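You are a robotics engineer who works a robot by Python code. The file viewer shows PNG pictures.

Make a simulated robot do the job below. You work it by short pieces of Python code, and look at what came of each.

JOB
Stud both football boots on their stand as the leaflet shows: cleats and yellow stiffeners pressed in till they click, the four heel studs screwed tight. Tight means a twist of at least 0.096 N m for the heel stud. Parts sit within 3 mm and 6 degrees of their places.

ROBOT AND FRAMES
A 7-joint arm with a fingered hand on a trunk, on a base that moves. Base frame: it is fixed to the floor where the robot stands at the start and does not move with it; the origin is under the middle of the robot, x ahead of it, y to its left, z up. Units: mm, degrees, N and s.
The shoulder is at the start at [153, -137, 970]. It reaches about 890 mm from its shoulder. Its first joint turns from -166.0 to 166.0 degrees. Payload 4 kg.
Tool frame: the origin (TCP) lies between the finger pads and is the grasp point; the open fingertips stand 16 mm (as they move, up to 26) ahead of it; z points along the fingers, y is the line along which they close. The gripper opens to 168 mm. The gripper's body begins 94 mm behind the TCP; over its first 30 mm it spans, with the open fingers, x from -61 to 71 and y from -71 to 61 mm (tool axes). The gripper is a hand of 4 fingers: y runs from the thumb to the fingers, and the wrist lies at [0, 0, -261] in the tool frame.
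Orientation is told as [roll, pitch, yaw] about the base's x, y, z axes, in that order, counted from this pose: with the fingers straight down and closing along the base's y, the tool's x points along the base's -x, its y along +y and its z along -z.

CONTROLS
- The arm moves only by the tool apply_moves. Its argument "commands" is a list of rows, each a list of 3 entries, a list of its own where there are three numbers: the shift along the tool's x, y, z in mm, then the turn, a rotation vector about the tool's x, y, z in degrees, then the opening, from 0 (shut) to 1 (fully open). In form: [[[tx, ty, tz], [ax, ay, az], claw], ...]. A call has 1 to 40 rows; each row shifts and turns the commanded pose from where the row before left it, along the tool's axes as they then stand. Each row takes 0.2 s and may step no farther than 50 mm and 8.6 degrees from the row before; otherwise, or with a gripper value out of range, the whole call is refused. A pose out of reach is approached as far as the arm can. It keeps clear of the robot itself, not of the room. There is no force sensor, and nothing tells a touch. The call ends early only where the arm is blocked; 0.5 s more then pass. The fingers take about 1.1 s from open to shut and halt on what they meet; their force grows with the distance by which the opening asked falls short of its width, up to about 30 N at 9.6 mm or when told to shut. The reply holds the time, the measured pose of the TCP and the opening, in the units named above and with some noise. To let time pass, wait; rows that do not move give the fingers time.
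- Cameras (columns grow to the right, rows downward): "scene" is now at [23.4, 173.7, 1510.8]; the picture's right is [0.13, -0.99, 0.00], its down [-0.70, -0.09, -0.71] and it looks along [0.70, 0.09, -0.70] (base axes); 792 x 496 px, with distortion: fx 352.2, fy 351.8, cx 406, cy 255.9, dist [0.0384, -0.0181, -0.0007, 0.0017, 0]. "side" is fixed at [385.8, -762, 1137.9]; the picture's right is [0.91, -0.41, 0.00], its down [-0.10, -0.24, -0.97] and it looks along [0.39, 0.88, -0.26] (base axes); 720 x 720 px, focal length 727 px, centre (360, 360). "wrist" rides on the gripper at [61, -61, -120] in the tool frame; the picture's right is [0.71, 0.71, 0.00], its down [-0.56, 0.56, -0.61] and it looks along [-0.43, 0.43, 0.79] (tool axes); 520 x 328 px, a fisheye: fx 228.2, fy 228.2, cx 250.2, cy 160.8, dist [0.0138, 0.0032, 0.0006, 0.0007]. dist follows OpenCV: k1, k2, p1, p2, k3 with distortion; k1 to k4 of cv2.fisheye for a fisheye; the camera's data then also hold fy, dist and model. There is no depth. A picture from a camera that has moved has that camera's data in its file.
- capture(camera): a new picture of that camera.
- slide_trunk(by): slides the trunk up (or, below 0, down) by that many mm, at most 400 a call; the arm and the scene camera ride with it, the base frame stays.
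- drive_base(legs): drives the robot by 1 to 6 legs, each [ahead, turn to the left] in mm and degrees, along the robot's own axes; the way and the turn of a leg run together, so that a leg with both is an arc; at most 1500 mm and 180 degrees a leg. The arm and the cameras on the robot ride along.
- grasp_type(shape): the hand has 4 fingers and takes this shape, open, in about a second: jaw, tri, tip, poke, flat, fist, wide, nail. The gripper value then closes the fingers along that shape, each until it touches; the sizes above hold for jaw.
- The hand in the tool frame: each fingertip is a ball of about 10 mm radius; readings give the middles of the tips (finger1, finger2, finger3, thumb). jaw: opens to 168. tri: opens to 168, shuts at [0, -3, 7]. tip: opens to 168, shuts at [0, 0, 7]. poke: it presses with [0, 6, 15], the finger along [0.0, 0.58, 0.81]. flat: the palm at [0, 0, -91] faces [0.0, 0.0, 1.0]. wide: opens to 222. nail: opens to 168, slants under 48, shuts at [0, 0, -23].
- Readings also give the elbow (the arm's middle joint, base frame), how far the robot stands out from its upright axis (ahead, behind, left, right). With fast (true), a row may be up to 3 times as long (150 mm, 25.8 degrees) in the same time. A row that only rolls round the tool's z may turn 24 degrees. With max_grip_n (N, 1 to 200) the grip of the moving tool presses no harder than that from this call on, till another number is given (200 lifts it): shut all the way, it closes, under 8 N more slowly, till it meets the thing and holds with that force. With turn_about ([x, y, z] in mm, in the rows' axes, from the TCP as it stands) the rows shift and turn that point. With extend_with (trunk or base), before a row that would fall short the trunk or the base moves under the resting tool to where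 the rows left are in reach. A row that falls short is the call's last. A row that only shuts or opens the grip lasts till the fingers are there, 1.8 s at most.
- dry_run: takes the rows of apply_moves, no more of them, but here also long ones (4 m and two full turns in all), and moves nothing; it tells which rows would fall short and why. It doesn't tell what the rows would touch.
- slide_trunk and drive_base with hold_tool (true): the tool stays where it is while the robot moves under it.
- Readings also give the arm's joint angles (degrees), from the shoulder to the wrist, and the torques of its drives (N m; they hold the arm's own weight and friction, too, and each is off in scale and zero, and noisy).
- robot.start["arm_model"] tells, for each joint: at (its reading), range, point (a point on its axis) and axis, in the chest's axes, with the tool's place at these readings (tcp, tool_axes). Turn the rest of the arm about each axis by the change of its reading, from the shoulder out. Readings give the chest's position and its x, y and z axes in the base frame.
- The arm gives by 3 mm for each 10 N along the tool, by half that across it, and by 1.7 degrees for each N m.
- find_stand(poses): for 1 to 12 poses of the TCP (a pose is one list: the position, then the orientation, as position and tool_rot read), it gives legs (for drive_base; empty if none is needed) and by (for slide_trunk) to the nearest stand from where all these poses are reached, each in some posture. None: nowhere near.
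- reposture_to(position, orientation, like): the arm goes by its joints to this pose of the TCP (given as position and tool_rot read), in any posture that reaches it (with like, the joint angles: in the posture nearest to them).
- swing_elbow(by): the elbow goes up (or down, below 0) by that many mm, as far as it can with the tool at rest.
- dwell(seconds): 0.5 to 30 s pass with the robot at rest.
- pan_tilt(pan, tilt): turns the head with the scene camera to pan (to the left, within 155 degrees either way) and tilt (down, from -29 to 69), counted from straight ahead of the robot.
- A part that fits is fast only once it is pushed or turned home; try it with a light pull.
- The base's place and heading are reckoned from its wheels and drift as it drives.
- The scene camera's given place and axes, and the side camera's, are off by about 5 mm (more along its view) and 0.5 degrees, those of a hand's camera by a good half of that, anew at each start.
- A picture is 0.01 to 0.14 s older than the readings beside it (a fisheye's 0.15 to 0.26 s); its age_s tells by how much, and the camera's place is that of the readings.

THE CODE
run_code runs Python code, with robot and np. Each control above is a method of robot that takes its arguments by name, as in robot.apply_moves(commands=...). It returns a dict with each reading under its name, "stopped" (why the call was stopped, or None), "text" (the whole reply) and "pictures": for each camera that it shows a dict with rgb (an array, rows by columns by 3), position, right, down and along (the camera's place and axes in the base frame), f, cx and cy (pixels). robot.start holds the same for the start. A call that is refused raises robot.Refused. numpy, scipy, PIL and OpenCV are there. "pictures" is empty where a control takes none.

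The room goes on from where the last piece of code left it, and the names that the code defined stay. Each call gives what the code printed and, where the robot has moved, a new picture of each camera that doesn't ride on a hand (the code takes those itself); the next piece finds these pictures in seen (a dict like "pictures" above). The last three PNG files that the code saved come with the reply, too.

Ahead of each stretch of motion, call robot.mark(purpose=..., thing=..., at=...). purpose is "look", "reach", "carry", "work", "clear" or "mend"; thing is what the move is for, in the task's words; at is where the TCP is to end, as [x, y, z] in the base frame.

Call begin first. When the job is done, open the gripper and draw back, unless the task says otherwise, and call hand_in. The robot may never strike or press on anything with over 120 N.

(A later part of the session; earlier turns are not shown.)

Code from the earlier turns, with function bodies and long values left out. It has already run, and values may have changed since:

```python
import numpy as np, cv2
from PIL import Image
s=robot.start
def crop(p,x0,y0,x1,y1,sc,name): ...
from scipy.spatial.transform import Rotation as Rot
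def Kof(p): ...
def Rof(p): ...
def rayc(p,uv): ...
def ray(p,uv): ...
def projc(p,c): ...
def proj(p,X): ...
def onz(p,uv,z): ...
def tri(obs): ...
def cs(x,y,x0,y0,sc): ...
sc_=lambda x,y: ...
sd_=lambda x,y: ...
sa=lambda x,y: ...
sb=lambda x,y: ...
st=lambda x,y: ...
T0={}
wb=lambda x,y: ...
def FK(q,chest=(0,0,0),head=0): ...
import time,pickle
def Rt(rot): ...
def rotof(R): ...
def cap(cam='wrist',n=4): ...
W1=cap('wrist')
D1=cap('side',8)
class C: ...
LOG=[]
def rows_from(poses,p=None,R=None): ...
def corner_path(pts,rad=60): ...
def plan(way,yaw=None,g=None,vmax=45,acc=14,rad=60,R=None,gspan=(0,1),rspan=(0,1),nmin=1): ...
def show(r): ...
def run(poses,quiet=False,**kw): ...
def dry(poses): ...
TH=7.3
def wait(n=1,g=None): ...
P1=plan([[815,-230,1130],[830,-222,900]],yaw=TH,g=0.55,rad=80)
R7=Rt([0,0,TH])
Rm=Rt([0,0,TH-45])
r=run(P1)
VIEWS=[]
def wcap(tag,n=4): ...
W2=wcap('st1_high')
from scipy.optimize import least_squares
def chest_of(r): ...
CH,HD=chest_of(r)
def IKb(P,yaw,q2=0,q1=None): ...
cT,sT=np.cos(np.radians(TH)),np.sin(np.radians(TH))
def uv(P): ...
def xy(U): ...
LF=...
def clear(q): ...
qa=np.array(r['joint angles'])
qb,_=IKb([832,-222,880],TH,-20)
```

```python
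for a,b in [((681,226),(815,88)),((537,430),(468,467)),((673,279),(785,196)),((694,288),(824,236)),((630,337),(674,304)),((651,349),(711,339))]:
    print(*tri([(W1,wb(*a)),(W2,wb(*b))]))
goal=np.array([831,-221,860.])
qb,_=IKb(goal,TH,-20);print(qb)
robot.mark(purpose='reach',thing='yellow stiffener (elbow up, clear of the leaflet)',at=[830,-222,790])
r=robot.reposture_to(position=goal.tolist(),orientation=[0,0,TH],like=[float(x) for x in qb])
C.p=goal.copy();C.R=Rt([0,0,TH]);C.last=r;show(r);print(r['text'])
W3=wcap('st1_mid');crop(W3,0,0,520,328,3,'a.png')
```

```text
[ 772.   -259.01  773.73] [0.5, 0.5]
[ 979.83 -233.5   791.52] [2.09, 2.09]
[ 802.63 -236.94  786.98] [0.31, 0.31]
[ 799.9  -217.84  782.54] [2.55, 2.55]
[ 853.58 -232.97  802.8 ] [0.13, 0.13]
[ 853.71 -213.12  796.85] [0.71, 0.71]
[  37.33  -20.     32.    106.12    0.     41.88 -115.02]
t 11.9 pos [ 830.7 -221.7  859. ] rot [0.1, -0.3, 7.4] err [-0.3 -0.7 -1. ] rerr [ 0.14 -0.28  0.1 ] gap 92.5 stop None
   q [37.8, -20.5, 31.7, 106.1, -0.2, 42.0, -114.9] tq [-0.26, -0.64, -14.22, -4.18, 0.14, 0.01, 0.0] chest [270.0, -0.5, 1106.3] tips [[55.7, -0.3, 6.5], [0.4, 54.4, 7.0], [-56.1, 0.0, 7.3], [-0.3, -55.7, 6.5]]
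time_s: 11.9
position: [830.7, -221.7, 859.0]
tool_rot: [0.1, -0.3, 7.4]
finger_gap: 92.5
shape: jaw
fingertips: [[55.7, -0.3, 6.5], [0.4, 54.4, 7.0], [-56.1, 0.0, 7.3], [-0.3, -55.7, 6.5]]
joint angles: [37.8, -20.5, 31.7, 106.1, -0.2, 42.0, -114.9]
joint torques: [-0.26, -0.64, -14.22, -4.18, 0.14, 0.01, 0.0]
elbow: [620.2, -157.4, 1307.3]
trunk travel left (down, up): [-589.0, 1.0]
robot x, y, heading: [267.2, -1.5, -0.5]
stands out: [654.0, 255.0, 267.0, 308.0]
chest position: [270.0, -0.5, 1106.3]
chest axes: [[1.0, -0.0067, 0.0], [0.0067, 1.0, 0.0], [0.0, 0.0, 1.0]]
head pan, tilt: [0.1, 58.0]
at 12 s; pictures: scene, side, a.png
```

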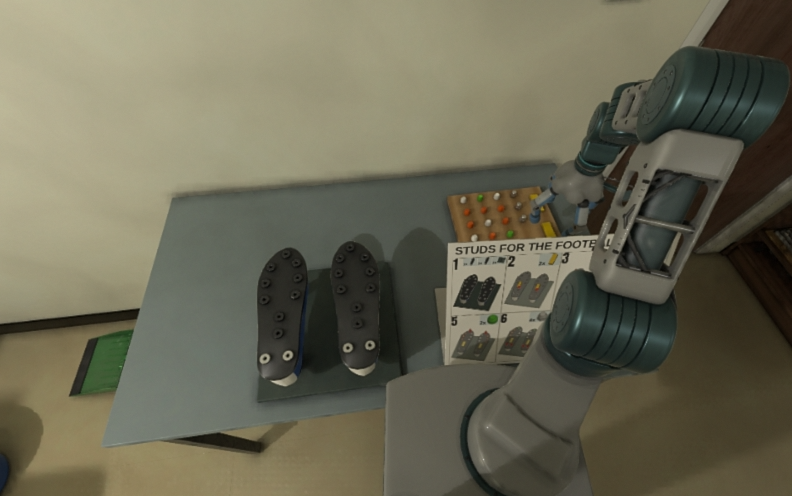

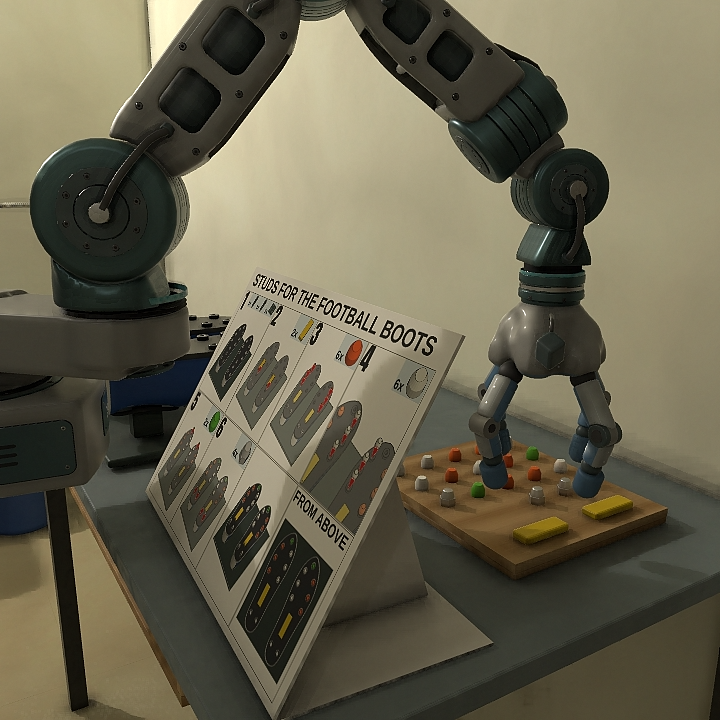

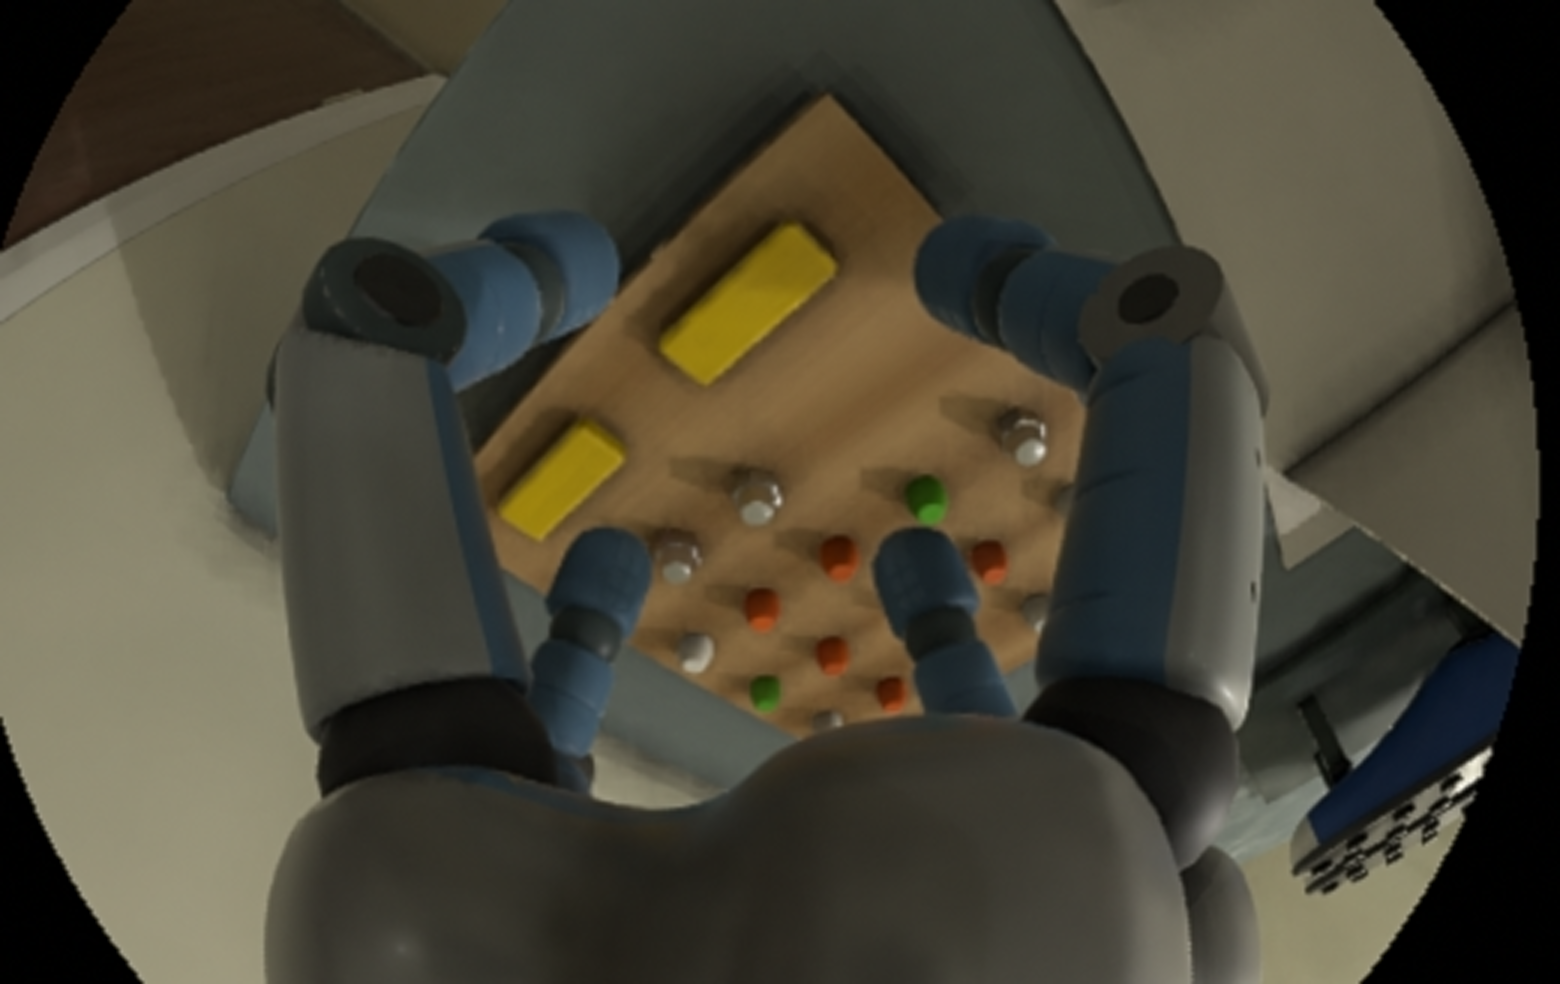

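```python
camT=np.array([61,-61,-120.])
for p in (W2,W3):
    print('cmd',p['cR'].T@(p['position']-p['cp']),(Rof(p)@p['cR']).round(4).tolist())
    Rm_=Rt(p['mrot']);print('meas',Rm_.T@(p['position']-p['mp']),(Rof(p)@Rm_).round(4).tolist())
    print('FK',FK(p['q'],np.array([270.3,-1.4,1106]),-0.384)[0],p['mp'],p['cp'])
Rm_=Rt(s['tool_rot']);p=s['pictures']['wrist'];print('start',Rm_.T@(p['position']-np.array(s['position'])),(Rof(p)@Rm_).round(4).tolist())
crop(W3,210,65,290,135,14,'a.png')
crop(W3,215,130,360,245,9,'b.png')
im=W3['rgbf']
for u,v in [(250,100),(270,130),(279,185),(308,166),(232,217),(260,145),(235,85)]: print((u,v),im[v,u])
print(im[100,225:275].round(0).tolist())
```

```text
cmd [  61.02  -59.23 -121.7 ] [[0.708, 0.7062, 0.0004], [-0.5593, 0.5611, -0.6102], [-0.4312, 0.4318, 0.7922]]
meas [  63.42  -60.93 -121.66] [[0.7068, 0.7074, -0.0008], [-0.5582, 0.5569, -0.6151], [-0.4347, 0.4352, 0.7885]]
FK [ 831.27 -220.39  900.5 ] [ 831.7 -220.6  899.5] [ 830. -222.  900.]
cmd [  61.76  -61.85 -119.2 ] [[0.7104, 0.7038, 0.0005], [-0.5539, 0.5594, -0.6166], [-0.4343, 0.4378, 0.7872]]
meas [  60.85  -60.88 -120.63] [[0.7091, 0.7051, -0.002], [-0.5581, 0.5596, -0.6128], [-0.4309, 0.4356, 0.7903]]
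FK [ 830.99 -221.45  861.53] [ 830.7 -221.7  859. ] [ 831. -221.  860.]
start [  61.    -61.61 -120.09] [[0.7072, 0.707, 0.001], [-0.5569, 0.5578, -0.6154], [-0.4357, 0.4346, 0.7882]]
(250, 100) [150.25 125.75  17.25]
(270, 130) [132.25 103.25  64.  ]
(279, 185) [72. 27.  3.]
(308, 166) [31.   57.25  5.75]
(232, 217) [112.5 105.   87.5]
(260, 145) [116.75  89.25  53.25]
(235, 85) [62.5  45.75 22.5 ]
[[57.0, 43.0, 21.0], [50.0, 36.0, 16.0], [42.0, 30.0, 12.0], [37.0, 25.0, 8.0], [36.0, 24.0, 8.0], [34.0, 23.0, 3.0], [40.0, 28.0, 2.0], [55.0, 42.0, 6.0], [74.0, 59.0, 13.0], [84.0, 68.0, 10.0], [96.0, 78.0, 8.0], [111.0, 91.0, 11.0], [126.0, 104.0, 13.0], [136.0, 112.0, 14.0], [146.0, 122.0, 18.0], [150.0, 125.0, 18.0], [150.0, 125.0, 16.0], [149.0, 125.0, 15.0], [148.0, 124.0, 15.0], [149.0, 124.0, 16.0], [149.0, 125.0, 16.0], [150.0, 126.0, 18.0], [150.0, 126.0, 18.0], [151.0, 126.0, 18.0], [150.0, 125.0, 17.0], [150.0, 126.0, 17.0], [152.0, 127.0, 18.0], [152.0, 128.0, 19.0], [152.0, 128.0, 19.0], [151.0, 127.0, 18.0], [151.0, 127.0, 18.0], [149.0, 125.0, 17.0], [150.0, 125.0, 18.0], [151.0, 126.0, 18.0], [151.0, 128.0, 19.0], [151.0, 127.0, 18.0], [150.0, 126.0, 17.0], [150.0, 125.0, 15.0], [150.0, 124.0, 15.0], [154.0, 129.0, 21.0], [162.0, 137.0, 36.0], [156.0, 133.0, 43.0], [141.0, 118.0, 46.0], [119.0, 96.0, 41.0], [96.0, 74.0, 32.0], [89.0, 68.0, 35.0], [90.0, 69.0, 40.0], [93.0, 72.0, 43.0], [96.0, 74.0, 44.0], [100.0, 78.0, 47.0]]
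at 12 s; pictures: a.png, b.png
```

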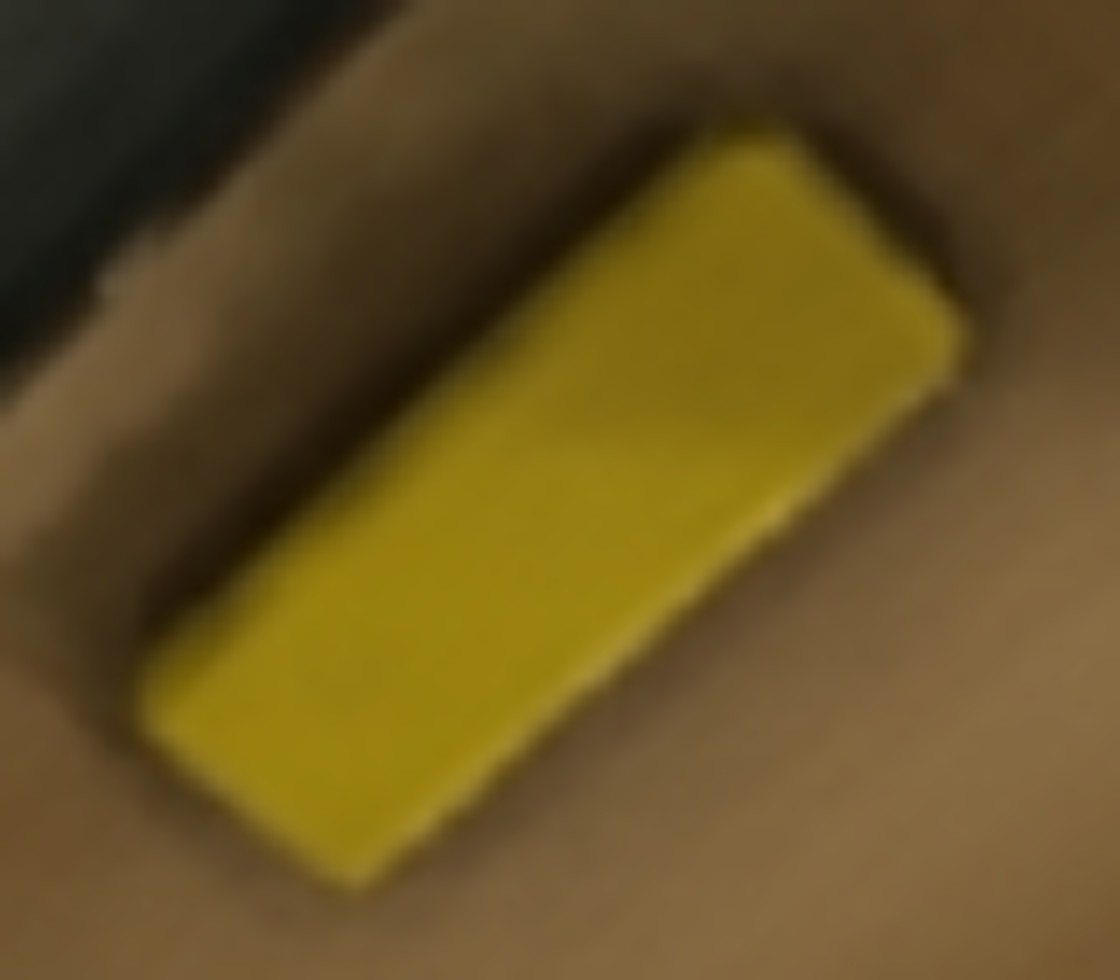

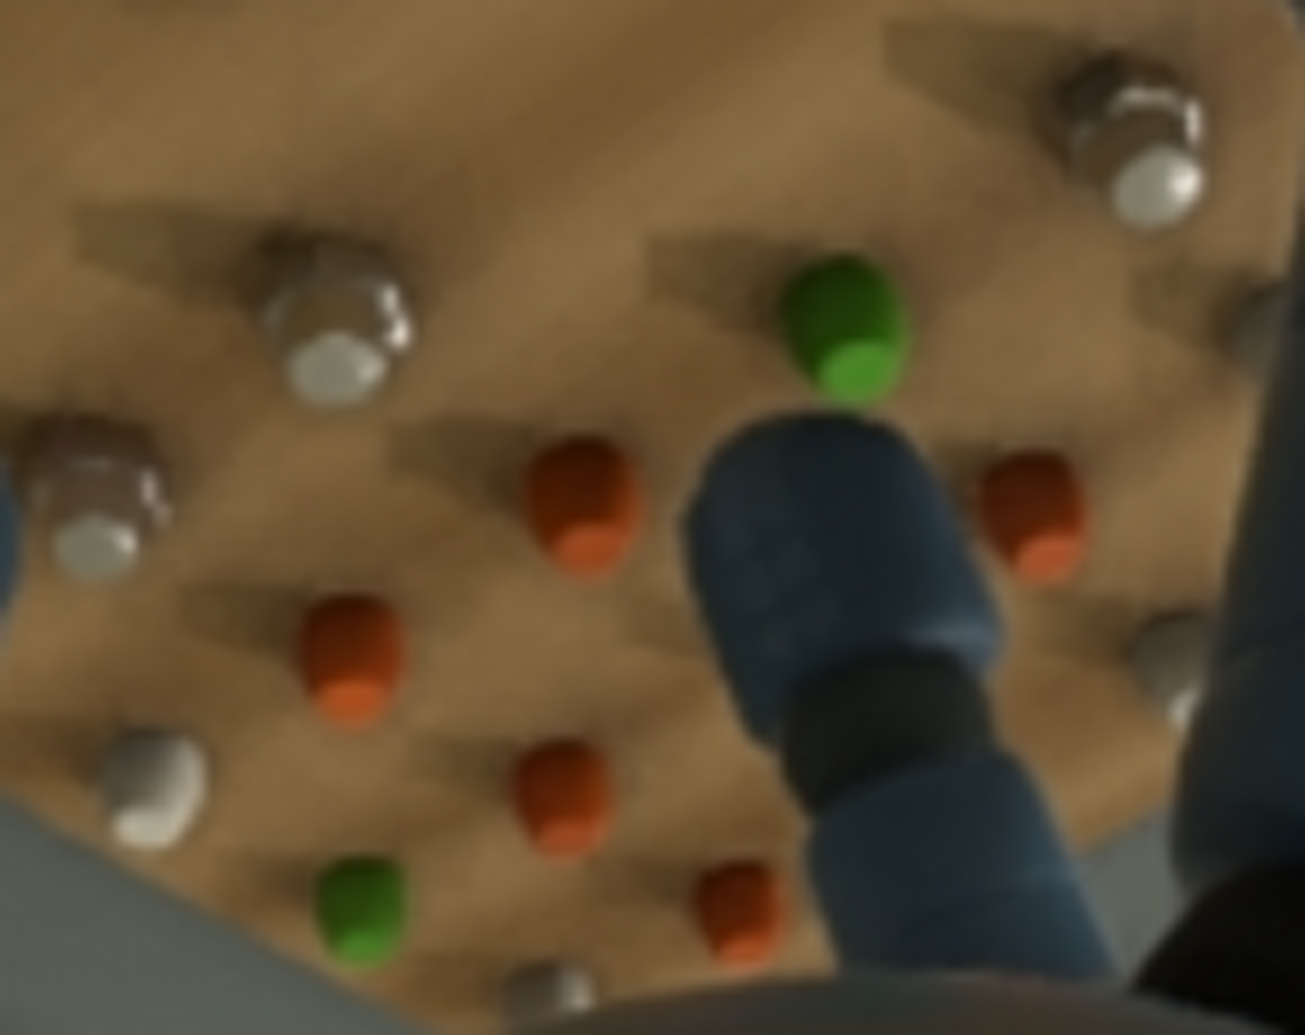

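```python
from scipy import ndimage as ndi
from scipy.optimize import minimize
ang=np.linspace(0,2*np.pi,28,endpoint=False)
def circ(r,z): return np.c_[r*np.cos(ang),r*np.sin(ang),np.full(len(ang),z)]
def hexa(r,z,a0=0): a=np.radians(a0+60*np.arange(6));return np.c_[r*np.cos(a),r*np.sin(a),np.full(6,z)]
def rrect(L,Wd,z,rc=2,yaw=TH):
    P=[]
    for sx,sy,a0 in((1,1,0),(-1,1,90),(-1,-1,180),(1,-1,270)):
        for a in np.radians(a0+np.array([0,45,90])): P.append([sx*(L/2-rc)+rc*np.cos(a),sy*(Wd/2-rc)+rc*np.sin(a),z])
    return np.array(P)@Rot.from_euler('z',yaw,degrees=True).as_matrix().T
# models: origin at the centre of the top face
def M_cleat(H=14,h1=8,r=8,rt=5): return [np.r_[circ(r,-H),circ(r,h1-H),circ(rt,0)],circ(rt,0)]
def M_stud(H=18,h1=9,r=8.6,rt=5): return [np.r_[circ(r,-H),circ(r,h1-H)],np.r_[circ(7,h1-H),circ(rt,0)],circ(rt,0)]
def M_stiff(L=60,Wd=20,H=7,yaw=TH): return [np.r_[rrect(L,Wd,-H,1.5,yaw),rrect(L,Wd,-1,1.5,yaw),rrect(L-1.5,Wd-1.5,0,1,yaw)],rrect(L-1.5,Wd-1.5,0,1,yaw)]
SS=6
def fitfeat(p,model,X,search=3,sig=0.8,pad=2.5,valid=None,d0=(0,0),ret=False,order=1):
    polys=[proj(p,m+X)+d0 for m in model];allp=np.vstack(polys);c0=proj(p,X)[0]+d0
    m=int(search+pad+5);x0,y0=np.floor(allp.min(0)).astype(int)-m;x1,y1=np.ceil(allp.max(0)).astype(int)+m
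    Hh,Ww=p['rgb'].shape[:2]
    if x1-x0>260 or y1-y0>260 or c0[0]<6 or c0[1]<6 or c0[0]>Ww-6 or c0[1]>Hh-6: return None
    lab=np.zeros(((y1-y0)*SS,(x1-x0)*SS),np.uint8)
    for i,q in enumerate(polys):
        h=cv2.convexHull((((q-[x0,y0]+.5)*SS-.5)*16).round().astype(np.int32));cv2.fillConvexPoly(lab,h,i+1,shift=4)
    maps=[cv2.GaussianBlur((lab==i).astype(np.float32),(0,0),sig*SS) for i in range(len(polys)+1)]
    dist=cv2.distanceTransform((lab==0).astype(np.uint8),cv2.DIST_L2,3)/SS
    wmap=np.clip((pad-dist)/1.0+.5,0,1).astype(np.float32)
    ys,xs=np.mgrid[max(y0,0):min(y1,Hh),max(x0,0):min(x1,Ww)];ys=ys.ravel();xs=xs.ravel()
    dd=ndi.map_coordinates(dist,[(ys-y0+.5)*SS-.5,(xs-x0+.5)*SS-.5],order=0,mode='nearest')
    k=dd<pad+search*1.42+1.5
    nall=k.sum()
    if valid is not None: k&=valid[ys,xs]
    if k.sum()<max(20,.3*nall): return None
    ys=ys[k];xs=xs[k];I=p.get('rgbf',p['rgb'])[ys,xs].astype(float)
    sc=np.ptp(allp,axis=0).mean()/2
    def cost(d,full=False):
        co=[(ys-d[1]-y0+.5)*SS-.5,(xs-d[0]-x0+.5)*SS-.5]
        w=ndi.map_coordinates(wmap,co,order=1,mode='constant');kk=w>0;w=w[kk];co=[co[0][kk],co[1][kk]]
        if len(w)<15: return 1e9
        gx=(xs[kk]-d[0]-c0[0])/sc;gy=(ys[kk]-d[1]-c0[1])/sc;A=[]
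        for i,mm in enumerate(maps):
            b=ndi.map_coordinates(mm,co,order=1,mode='nearest');A.append(b)
            if order>=1 and i<len(maps)-1: A+=[b*gx,b*gy]
        A=np.array(A).T;Aw=A*w[:,None];N=Aw.T@A+1e-3*np.eye(A.shape[1]);cf=np.linalg.solve(N,Aw.T@I[kk])
        e=((A@cf-I[kk])**2).sum(1);mu=(I[kk]*w[:,None]).sum(0)/w.sum();var=(((I[kk]-mu)**2).sum(1)*w).sum()
        if full: return (e*w).sum()/var,cf,k.sum()/nall
        return (e*w).sum()/var
    g=np.arange(-search,search+.01,1.0);best=min(((cost((a,b)),a,b) for a in g for b in g))
    o=minimize(cost,best[1:],method='Nelder-Mead',options=dict(xatol=.02,fatol=1e-5,initial_simplex=np.array(best[1:])+np.array([[0,0],[.5,0],[0,.5]])))
    c,cf,fr=cost(o.x,True)
    return dict(uv=c0+o.x,d=o.x+d0,c=c,polys=[q+o.x for q in polys],cf=cf,frac=fr)
def overlay(p,fits,box,sc,name,gain=1,pts=()):
    x0,y0,x1,y1=box;im=np.clip(cv2.resize(p.get('rgbf',p['rgb'])[y0:y1,x0:x1].astype(np.float32),None,fx=sc,fy=sc,interpolation=cv2.INTER_CUBIC)*gain,0,255).astype(np.uint8)
    for f in fits:
        if f is None: continue
        for q in (f['polys'] if isinstance(f,dict) else f):
            h=cv2.convexHull((((q-[x0,y0]+.5)*sc-.5)*16).round().astype(np.int32));cv2.polylines(im,[h],True,(0,255,255),1,cv2.LINE_AA,4)
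    for q in pts: cv2.drawMarker(im,tuple(int(round(v)) for v in (np.array(q)-[x0,y0]+.5)*sc-.5),(255,0,255),cv2.MARKER_CROSS,12,1)
    Image.fromarray(im).save(name)
# shape of a cleat from the side camera
T1={k:T0[k].copy() for k in T0};T1['w_e1']=T0['w_e2']+(T0['w_d1']-T0['o_d2'])
ks=['o_b1','o_b2','o_b3','o_c1','o_c3','o_d2','g_d3','g_a2']
def shp(x): return np.mean([fitfeat(D1,M_cleat(*x),T1[k],search=1,sig=.55)['c'] for k in ks])
t=time.time();o=minimize(shp,[14,8,8,5],method='Nelder-Mead',options=dict(xatol=.1,fatol=1e-4,maxfev=70,initial_simplex=np.array([14,8,8,5])+np.r_[np.zeros((1,4)),np.diag([1,1,.5,.5])]));print(o.x,o.fun,time.time()-t)
fs=[fitfeat(D1,M_cleat(*o.x) if k[0]!='h' else M_stud(),T1[k],search=2,sig=.55) for k in T0]
fs+=[fitfeat(D1,M_stiff(),np.array(X),search=3,sig=.55) for X in ([831.8,-217.5,779],[932.3,-204,779])]
overlay(D1,fs,(410,425,645,555),6,'a.png')
```

```text
[14.68  7.75  7.43  4.49] 0.12919644220225557 16.96035075187683
at 12 s; pictures: a.png
```

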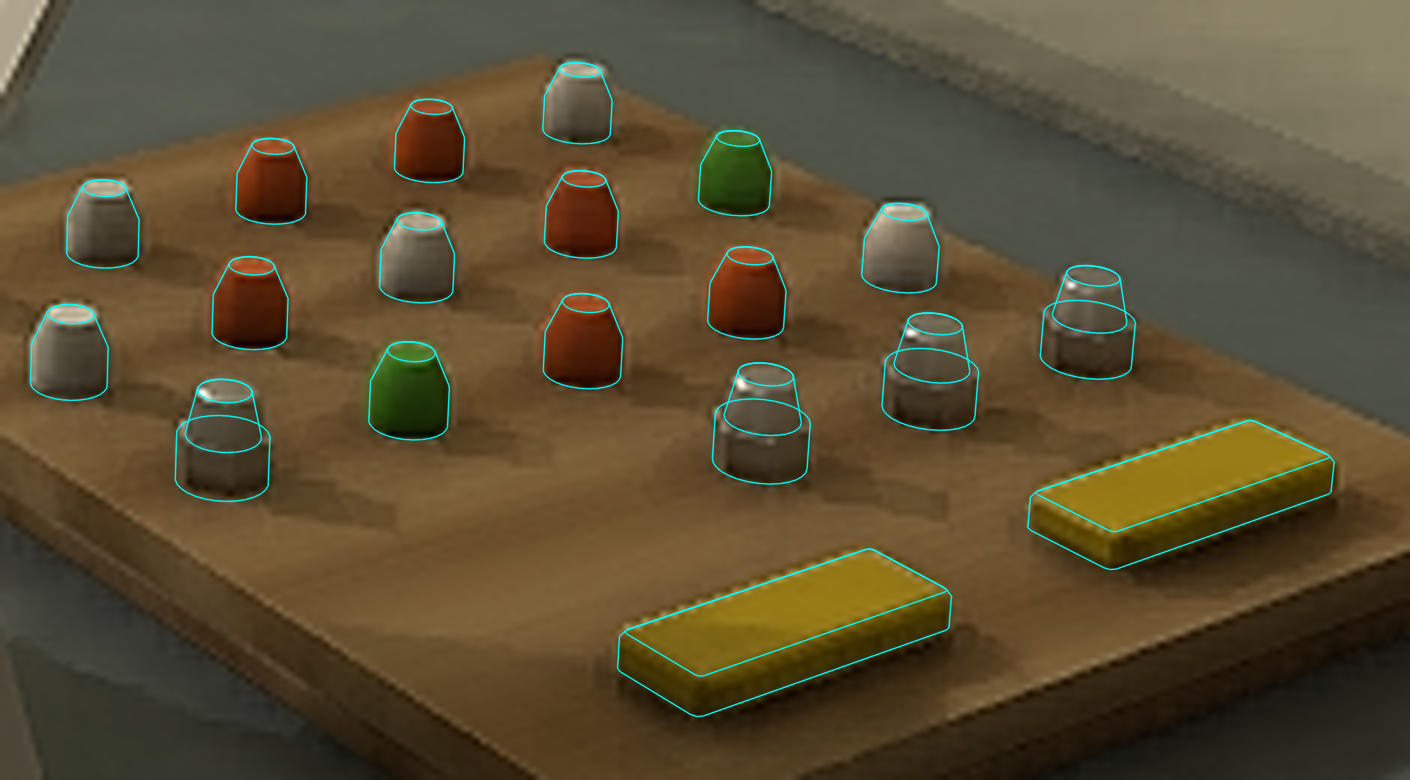

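```python
MOD={'c':M_cleat(15,8,7.5,4.5),'h':M_stud(18,8.5,8.4,5),'Y':M_stiff()}
def kind(k): return 'h' if k[0]=='h' else 'Y' if k[0]=='Y' else 'c'
HT={'c':15,'h':18,'Y':7}
PT={k:np.array([T1[k][0]+1,T1[k][1],772.5+HT[kind(k)]]) for k in T1}
PT['Y1']=np.array([830.5,-221.5,779.5]);PT['Y2']=np.array([930.5,-208.5,779.5])
camR0=np.array([[.7071,.7071,0],[-.5577,.5577,-.6147],[-.4347,.4347,.7888]]);u_,_,v_=np.linalg.svd(camR0);camR0=u_@v_
W1.update(tag='first',cp=np.array([696.3,-261.9,1141.1]),cR=Rt([0.0,0.0,-0.4]),mp=np.array([696.5,-261.8,1141.0]),mrot=np.array([.2,.1,-.4]),tips=np.array(s['fingertips']),nocmd=True)
if VIEWS[0] is not W1: VIEWS.insert(0,W1)
CAL=np.zeros(6)
def toolcam(P,R,cal=None):
    cal=CAL if cal is None else cal
    Rc=camR0@Rot.from_rotvec(np.radians(cal[3:])).as_matrix().T
    return P+R@(camT+cal[:3]),Rc@R.T
def withpose(p,pos,Rc):
    q=dict(p);q['position']=pos;q['right'],q['down'],q['along']=Rc;return q
def priors(p):
    # estimates of the tool pose: commanded, measured, from the camera's data
    Rk=Rof(p).T@camR0;Pk=p['position']-Rk@camT
    Ps=[p['mp'],Pk];Rs=[Rt(p['mrot']),Rk];w=[1,1]
    if not p.get('nocmd'): Ps.append(p['cp']);Rs.append(p['cR']);w.append(1.5)
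    return np.average(Ps,0,w),Rot.from_matrix(np.array(Rs)).mean(w).as_matrix()
def vcam(p):
    P,R=p.get('est',None) or priors(p);return withpose(p,*toolcam(P,R))
def handmask(p):
    q=withpose(p,*toolcam(np.zeros(3),np.eye(3)));m=np.zeros(p['rgb'].shape[:2],np.uint8)
    for t in p['tips']:
        rr=np.hypot(t[0],t[1]);d=np.array([t[0],t[1],0])/rr
        # two links, 58 and 54 mm, from the root at radius 47, z -93
        a=np.array([47,-93.]);b=np.array([rr,t[2]]);L=np.linalg.norm(b-a);l1,l2=60,53;x=(L*L+l1*l1-l2*l2)/(2*L);h=np.sqrt(max(l1*l1-x*x,0));e=(b-a)/L;kn=a+e*x+np.array([e[1],-e[0]])*h
        for A,B,rad in((a,kn,15),(kn,b,12.5)):
            for f in np.linspace(0,1,14):
                c=A+(B-A)*f;X=d*c[0]+[0,0,c[1]];dd=np.linalg.norm(X-q['position']);c2=proj(q,X)[0]
                cv2.circle(m,(int(c2[0]),int(c2[1])),int(228*np.arcsin(min(rad/dd,.99))+1),1,-1)
    cv2.fillPoly(m,[np.array([(85,328),(85,265),(150,252),(215,266),(245,260),(265,241),(320,235),(365,243),(420,280),(420,328)],np.int32)],1)
    yy,xx=np.mgrid[:328,:520];m[np.hypot(xx-256,yy-163)>245]=1
    return m==0
def detect(p,keys,search=3,valid=True,cmax=.45,PTS=None,mod=None):
    q=vcam(p) if p.get('model')=='fisheye' else p.get('cam',p);v=handmask(p) if (valid and p.get('model')=='fisheye') else None;out={}
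    for k in keys:
        f=fitfeat(q,(mod or (lambda k:MOD[kind(k)]))(k),(PTS or PT)[k],search=search,valid=v,sig=.85 if p.get('model')=='fisheye' else .55)
        if f and f['c']<cmax and f['frac']>.6: out[k]=f
    return out
CAL[:3]=[-2,-2,0]
for p in VIEWS:
    p['obs']=detect(p,list(PT),search=5)
    print(p['tag'],{k:(f['d'].round(1).tolist(),round(f['c'],2)) for k,f in p['obs'].items()})
D1['obs']=detect(D1,[k for k in PT if k!='w_e1'],search=5)
overlay(W1,W1['obs'].values(),(170,65,320,195),7,'a.png')
overlay(W2,W2['obs'].values(),(150,50,370,240),6,'b.png')
hm=handmask(W3);q=dict(W3);q['rgbf']=W3['rgbf']*np.where(hm,1,.6)[...,None];overlay(q,W3['obs'].values(),(70,30,450,280),4,'c.png')
```

```text
first {'w_a1': ([-2.9, 1.5], np.float64(0.04)), 'g_a2': ([-2.8, 1.6], np.float64(0.07)), 'w_a3': ([-2.7, 1.4], np.float64(0.03)), 'h_a4': ([-1.9, 1.2], np.float64(0.14)), 'o_b1': ([-2.3, 2.3], np.float64(0.05)), 'o_b2': ([-2.5, 2.1], np.float64(0.09)), 'o_b3': ([-3.1, 2.5], np.float64(0.06)), 'h_b4': ([-6.6, -5.3], np.float64(0.12)), 'o_c1': ([-2.4, 2.2], np.float64(0.08)), 'w_c2': ([-2.4, 1.6], np.float64(0.08)), 'o_c3': ([-2.9, 2.5], np.float64(0.06)), 'h_c4': ([-6.9, -3.4], np.float64(0.09)), 'w_d1': ([-2.2, 2.2], np.float64(0.07)), 'o_d2': ([-2.4, 2.1], np.float64(0.08)), 'g_d3': ([-3.0, 2.9], np.float64(0.08)), 'w_e2': ([-2.3, 2.2], np.float64(0.07)), 'h_e3': ([-2.0, 4.5], np.float64(0.12)), 'w_e1': ([-5.1, -4.1], np.float64(0.13)), 'Y1': ([-2.1, 0.7], np.float64(0.1)), 'Y2': ([-2.1, 0.6], np.float64(0.1))}
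st1_high {'w_a1': ([-4.4, 2.1], np.float64(0.04)), 'g_a2': ([-4.3, 2.4], np.float64(0.07)), 'w_a3': ([-4.6, 2.7], np.float64(0.03)), 'o_b2': ([-4.3, 2.6], np.float64(0.06)), 'o_b3': ([-5.0, 3.2], np.float64(0.06)), 'h_b4': ([-4.2, 3.4], np.float64(0.22)), 'o_c3': ([-4.9, 3.9], np.float64(0.05)), 'h_c4': ([-4.4, 3.6], np.float64(0.18)), 'o_d2': ([-4.6, 3.7], np.float64(0.06)), 'g_d3': ([-4.8, 3.4], np.float64(0.05)), 'h_e3': ([-4.2, 3.6], np.float64(0.13)), 'Y1': ([-4.3, 1.9], np.float64(0.11)), 'Y2': ([-3.2, 2.0], np.float64(0.07))}
st1_mid {'g_a2': ([-5.1, 1.4], np.float64(0.07)), 'w_a3': ([-5.3, 1.6], np.float64(0.05)), 'o_b2': ([-5.2, 1.7], np.float64(0.09)), 'o_b3': ([-5.8, 2.3], np.float64(0.04)), 'h_b4': ([-5.0, 2.3], np.float64(0.18)), 'o_c3': ([-5.5, 3.1], np.float64(0.07)), 'h_c4': ([-5.6, 3.4], np.float64(0.19)), 'o_d2': ([-5.0, 3.0], np.float64(0.08)), 'g_d3': ([-5.4, 3.1], np.float64(0.06)), 'h_e3': ([-4.4, 3.6], np.float64(0.19)), 'Y1': ([-5.5, 1.0], np.float64(0.13)), 'Y2': ([-4.5, 1.0], np.float64(0.07))}
at 12 s; pictures: a.png, b.png, c.png
```

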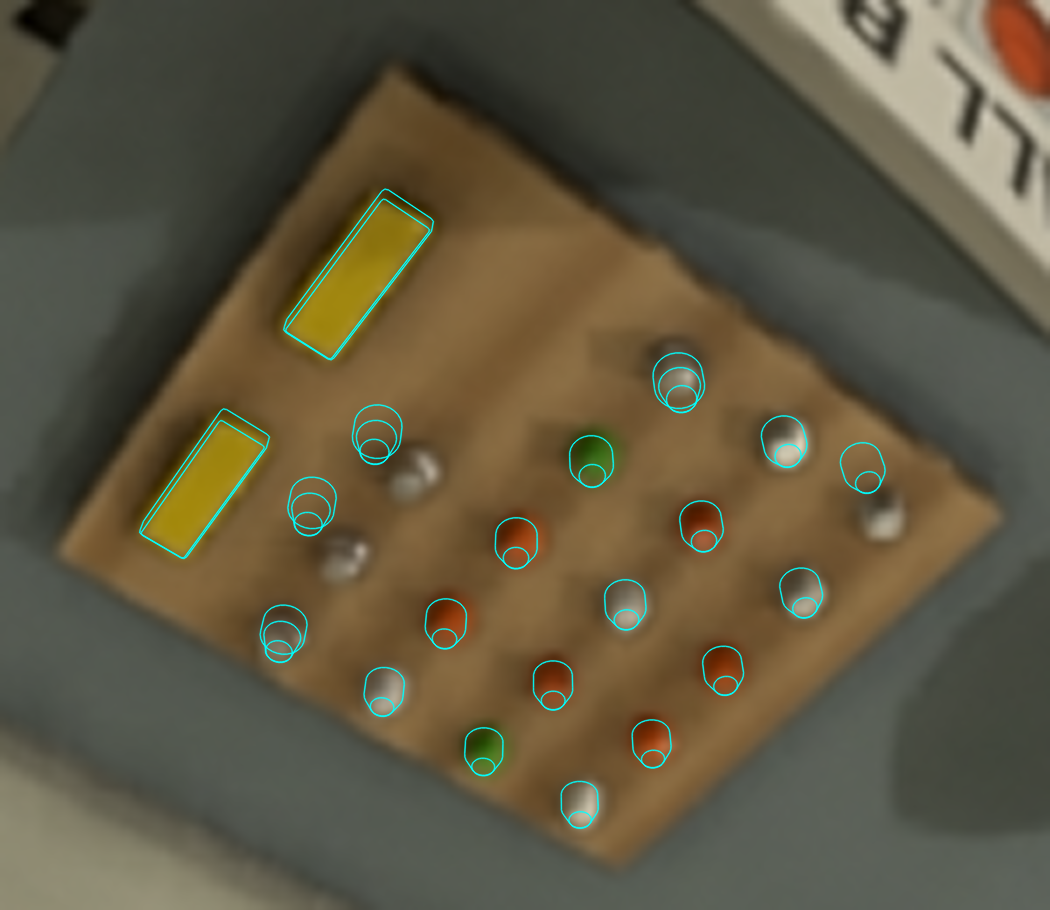

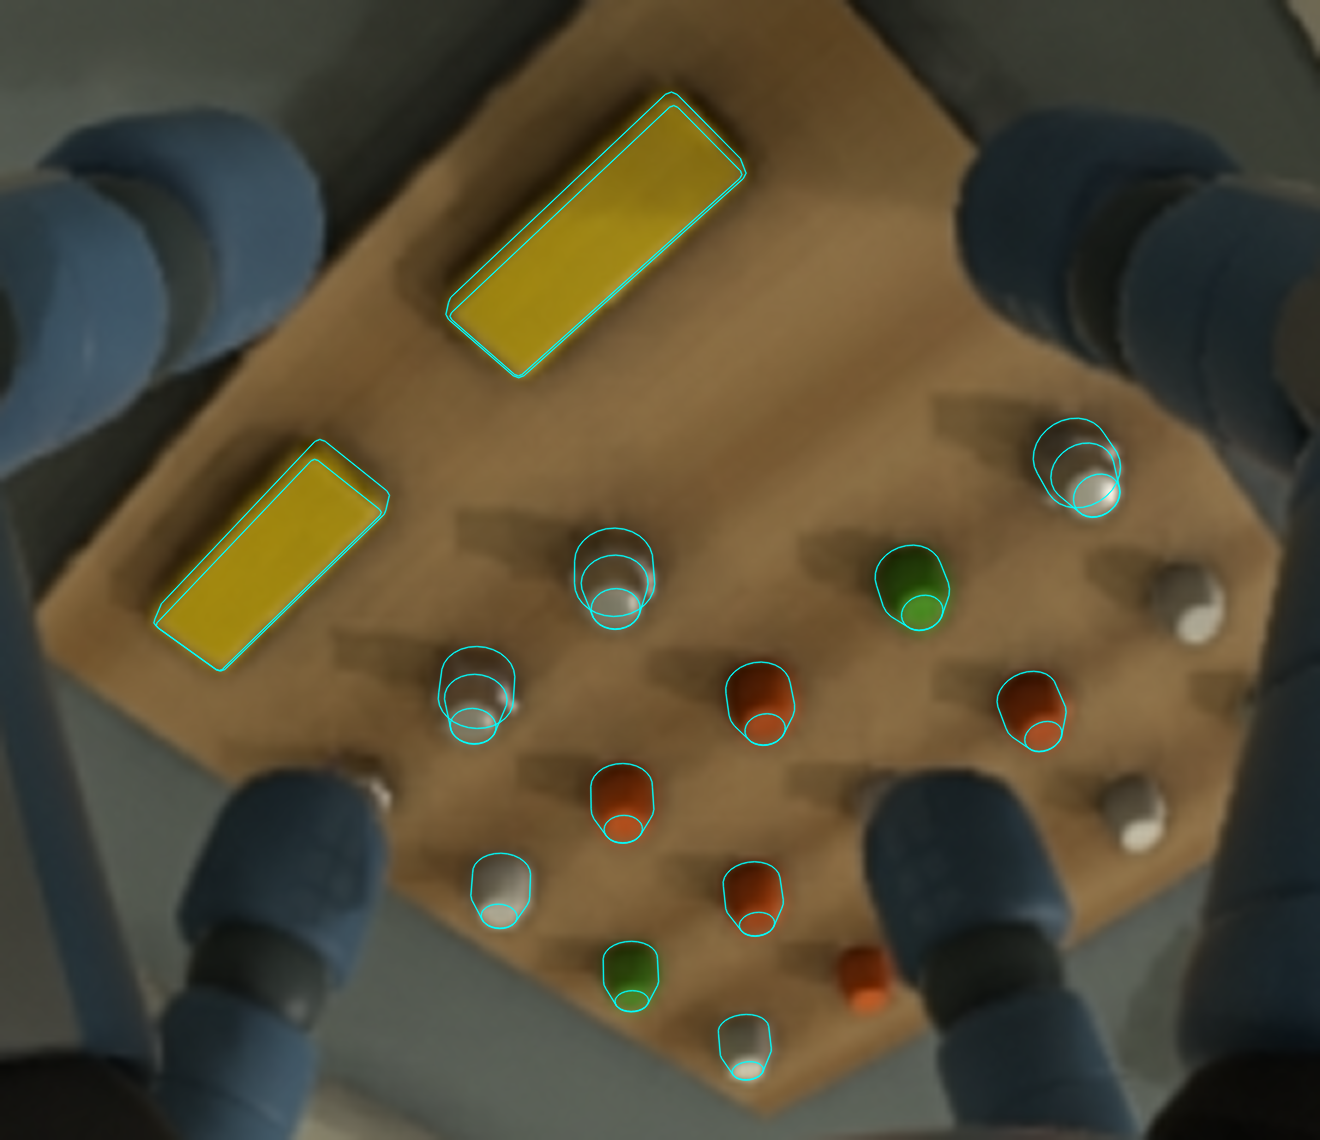

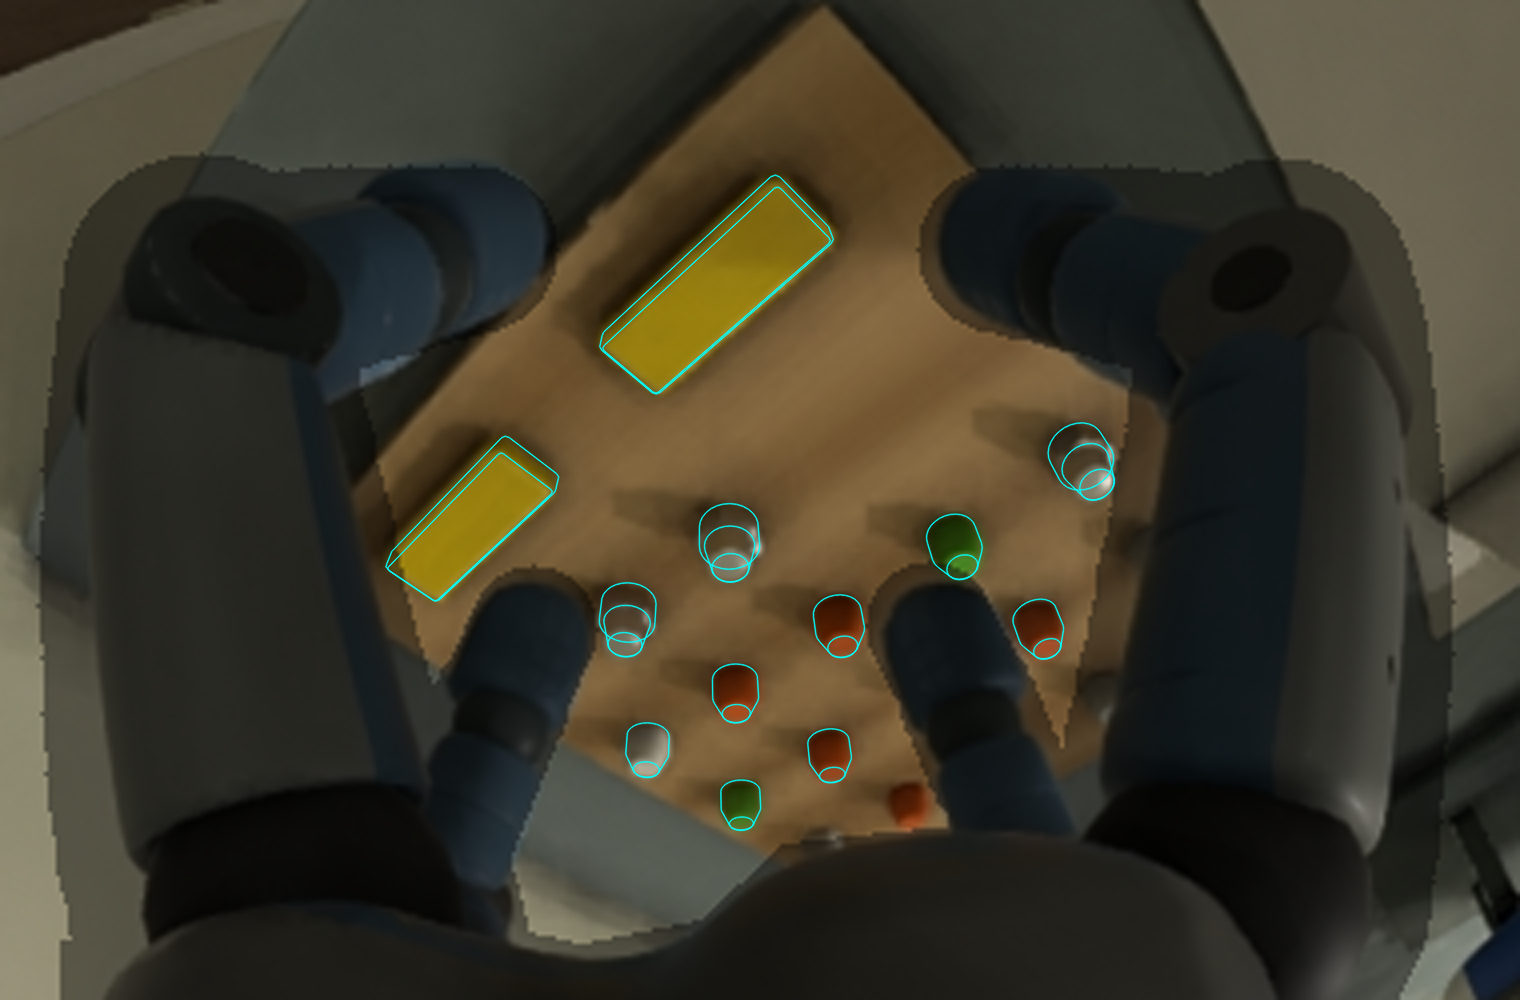

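```python
def tipedges(p,span=75):
    q=withpose(p,*toolcam(np.zeros(3),np.eye(3)));im=p['rgbf'];out=[]
    tips=p['tips'];rr=np.mean(np.hypot(tips[:,0],tips[:,1]));zz=tips[:,2].mean()
    for i,d in enumerate(np.array([[1,0,0],[0,1,0],[-1,0,0],[0,-1,0.]])):
        t=d*rr+[0,0,zz]
        a=np.array([47,-93.]);b=np.array([rr,zz]);L=np.linalg.norm(b-a);l1,l2=60,53;x=(L*L+l1*l1-l2*l2)/(2*L);h=np.sqrt(max(l1*l1-x*x,0));e=(b-a)/L;kn=a+e*x+np.array([e[1],-e[0]])*h
        ax=t-(d*kn[0]+[0,0,kn[1]]);v=t-q['position'];D=np.linalg.norm(v);v/=D
        e1=ax-v*(ax@v);e1/=np.linalg.norm(e1);e2=np.cross(v,e1)
        for ph in np.radians(np.linspace(-span,span,13)):
            rs=np.linspace(6,15,46);X=t+np.outer(rs,np.cos(ph)*e1+np.sin(ph)*e2);u=proj(q,X)
            c=np.array([ndi.map_coordinates(im[...,k],[u[:,1],u[:,0]],order=3) for k in range(3)]).T
            g=np.linalg.norm(np.gradient(c,axis=0),axis=1);j=np.argmax(g)
            if 2<j<43 and g[j]>1.0: out.append((t,u[j],i))
    return out
CAL[:]=0
TE=[]
for p in (W1,W2,W3): p['te']=tipedges(p)
def tipres(cal,rad,te):
    pos,Rc=toolcam(np.zeros(3),np.eye(3),cal);T=np.array([x[0] for x in te])-pos;d=rayc(W3,np.array([x[1] for x in te]))@Rc
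    return np.linalg.norm(np.cross(T,d),axis=1)-rad
te=W1['te']+W2['te']+W3['te']
o=least_squares(lambda x:np.r_[tipres(x[:6],x[6],te)/.4,x[:3]/3,x[3:6]/.3],[0,0,0,0,0,0,10.5],loss='soft_l1');print(o.x,np.std(tipres(o.x[:6],o.x[6],te)))
CAL[:]=o.x[:6]
for p in (W1,W2,W3): p['te']=tipedges(p)
te=W1['te']+W2['te']+W3['te']
o=least_squares(lambda x:np.r_[tipres(x[:6],x[6],te)/.4,x[:3]/3,x[3:6]/.3],o.x,loss='soft_l1');print(o.x,np.std(tipres(o.x[:6],o.x[6],te)));CAL[:]=o.x[:6]
print(tipres(o.x[:6],o.x[6],W3['te']).round(1))
overlay(W3,[],(140,50,370,230),6,'a.png',pts=[x[1] for x in W3['te']])
overlay(W1,[],(100,20,420,240),4,'b.png',pts=[x[1] for x in W1['te']])
```

```text
[-4.23 -0.43  3.22  0.19  0.22 -0.27 11.03] 0.8259668689383021
[-4.24  0.11  3.1   0.35  0.15 -0.1  10.94] 0.7943717100760189
[ 0.2 -0.   0.4  0.1  0.1  0.   0.1  0.3  0.4  0.5  0.6  0.4  0.5  0.3  0.6 -0.  -0.3  0.2  0.1 -0.1 -0.2 -0.5 -0.4 -0.1  0.4  0.6  0.8  0.7  0.  -0.4 -0.7
 -0.6 -0.6 -0.7  0.5 -0.1  1.1 -0.7 -0.4  1.   0.6  0.8  0.2  0.  -0.1 -0.5 -0.4  0.8 -0.6  0.1 -0.5 -0. ]
at 12 s; pictures: a.png, b.png
```

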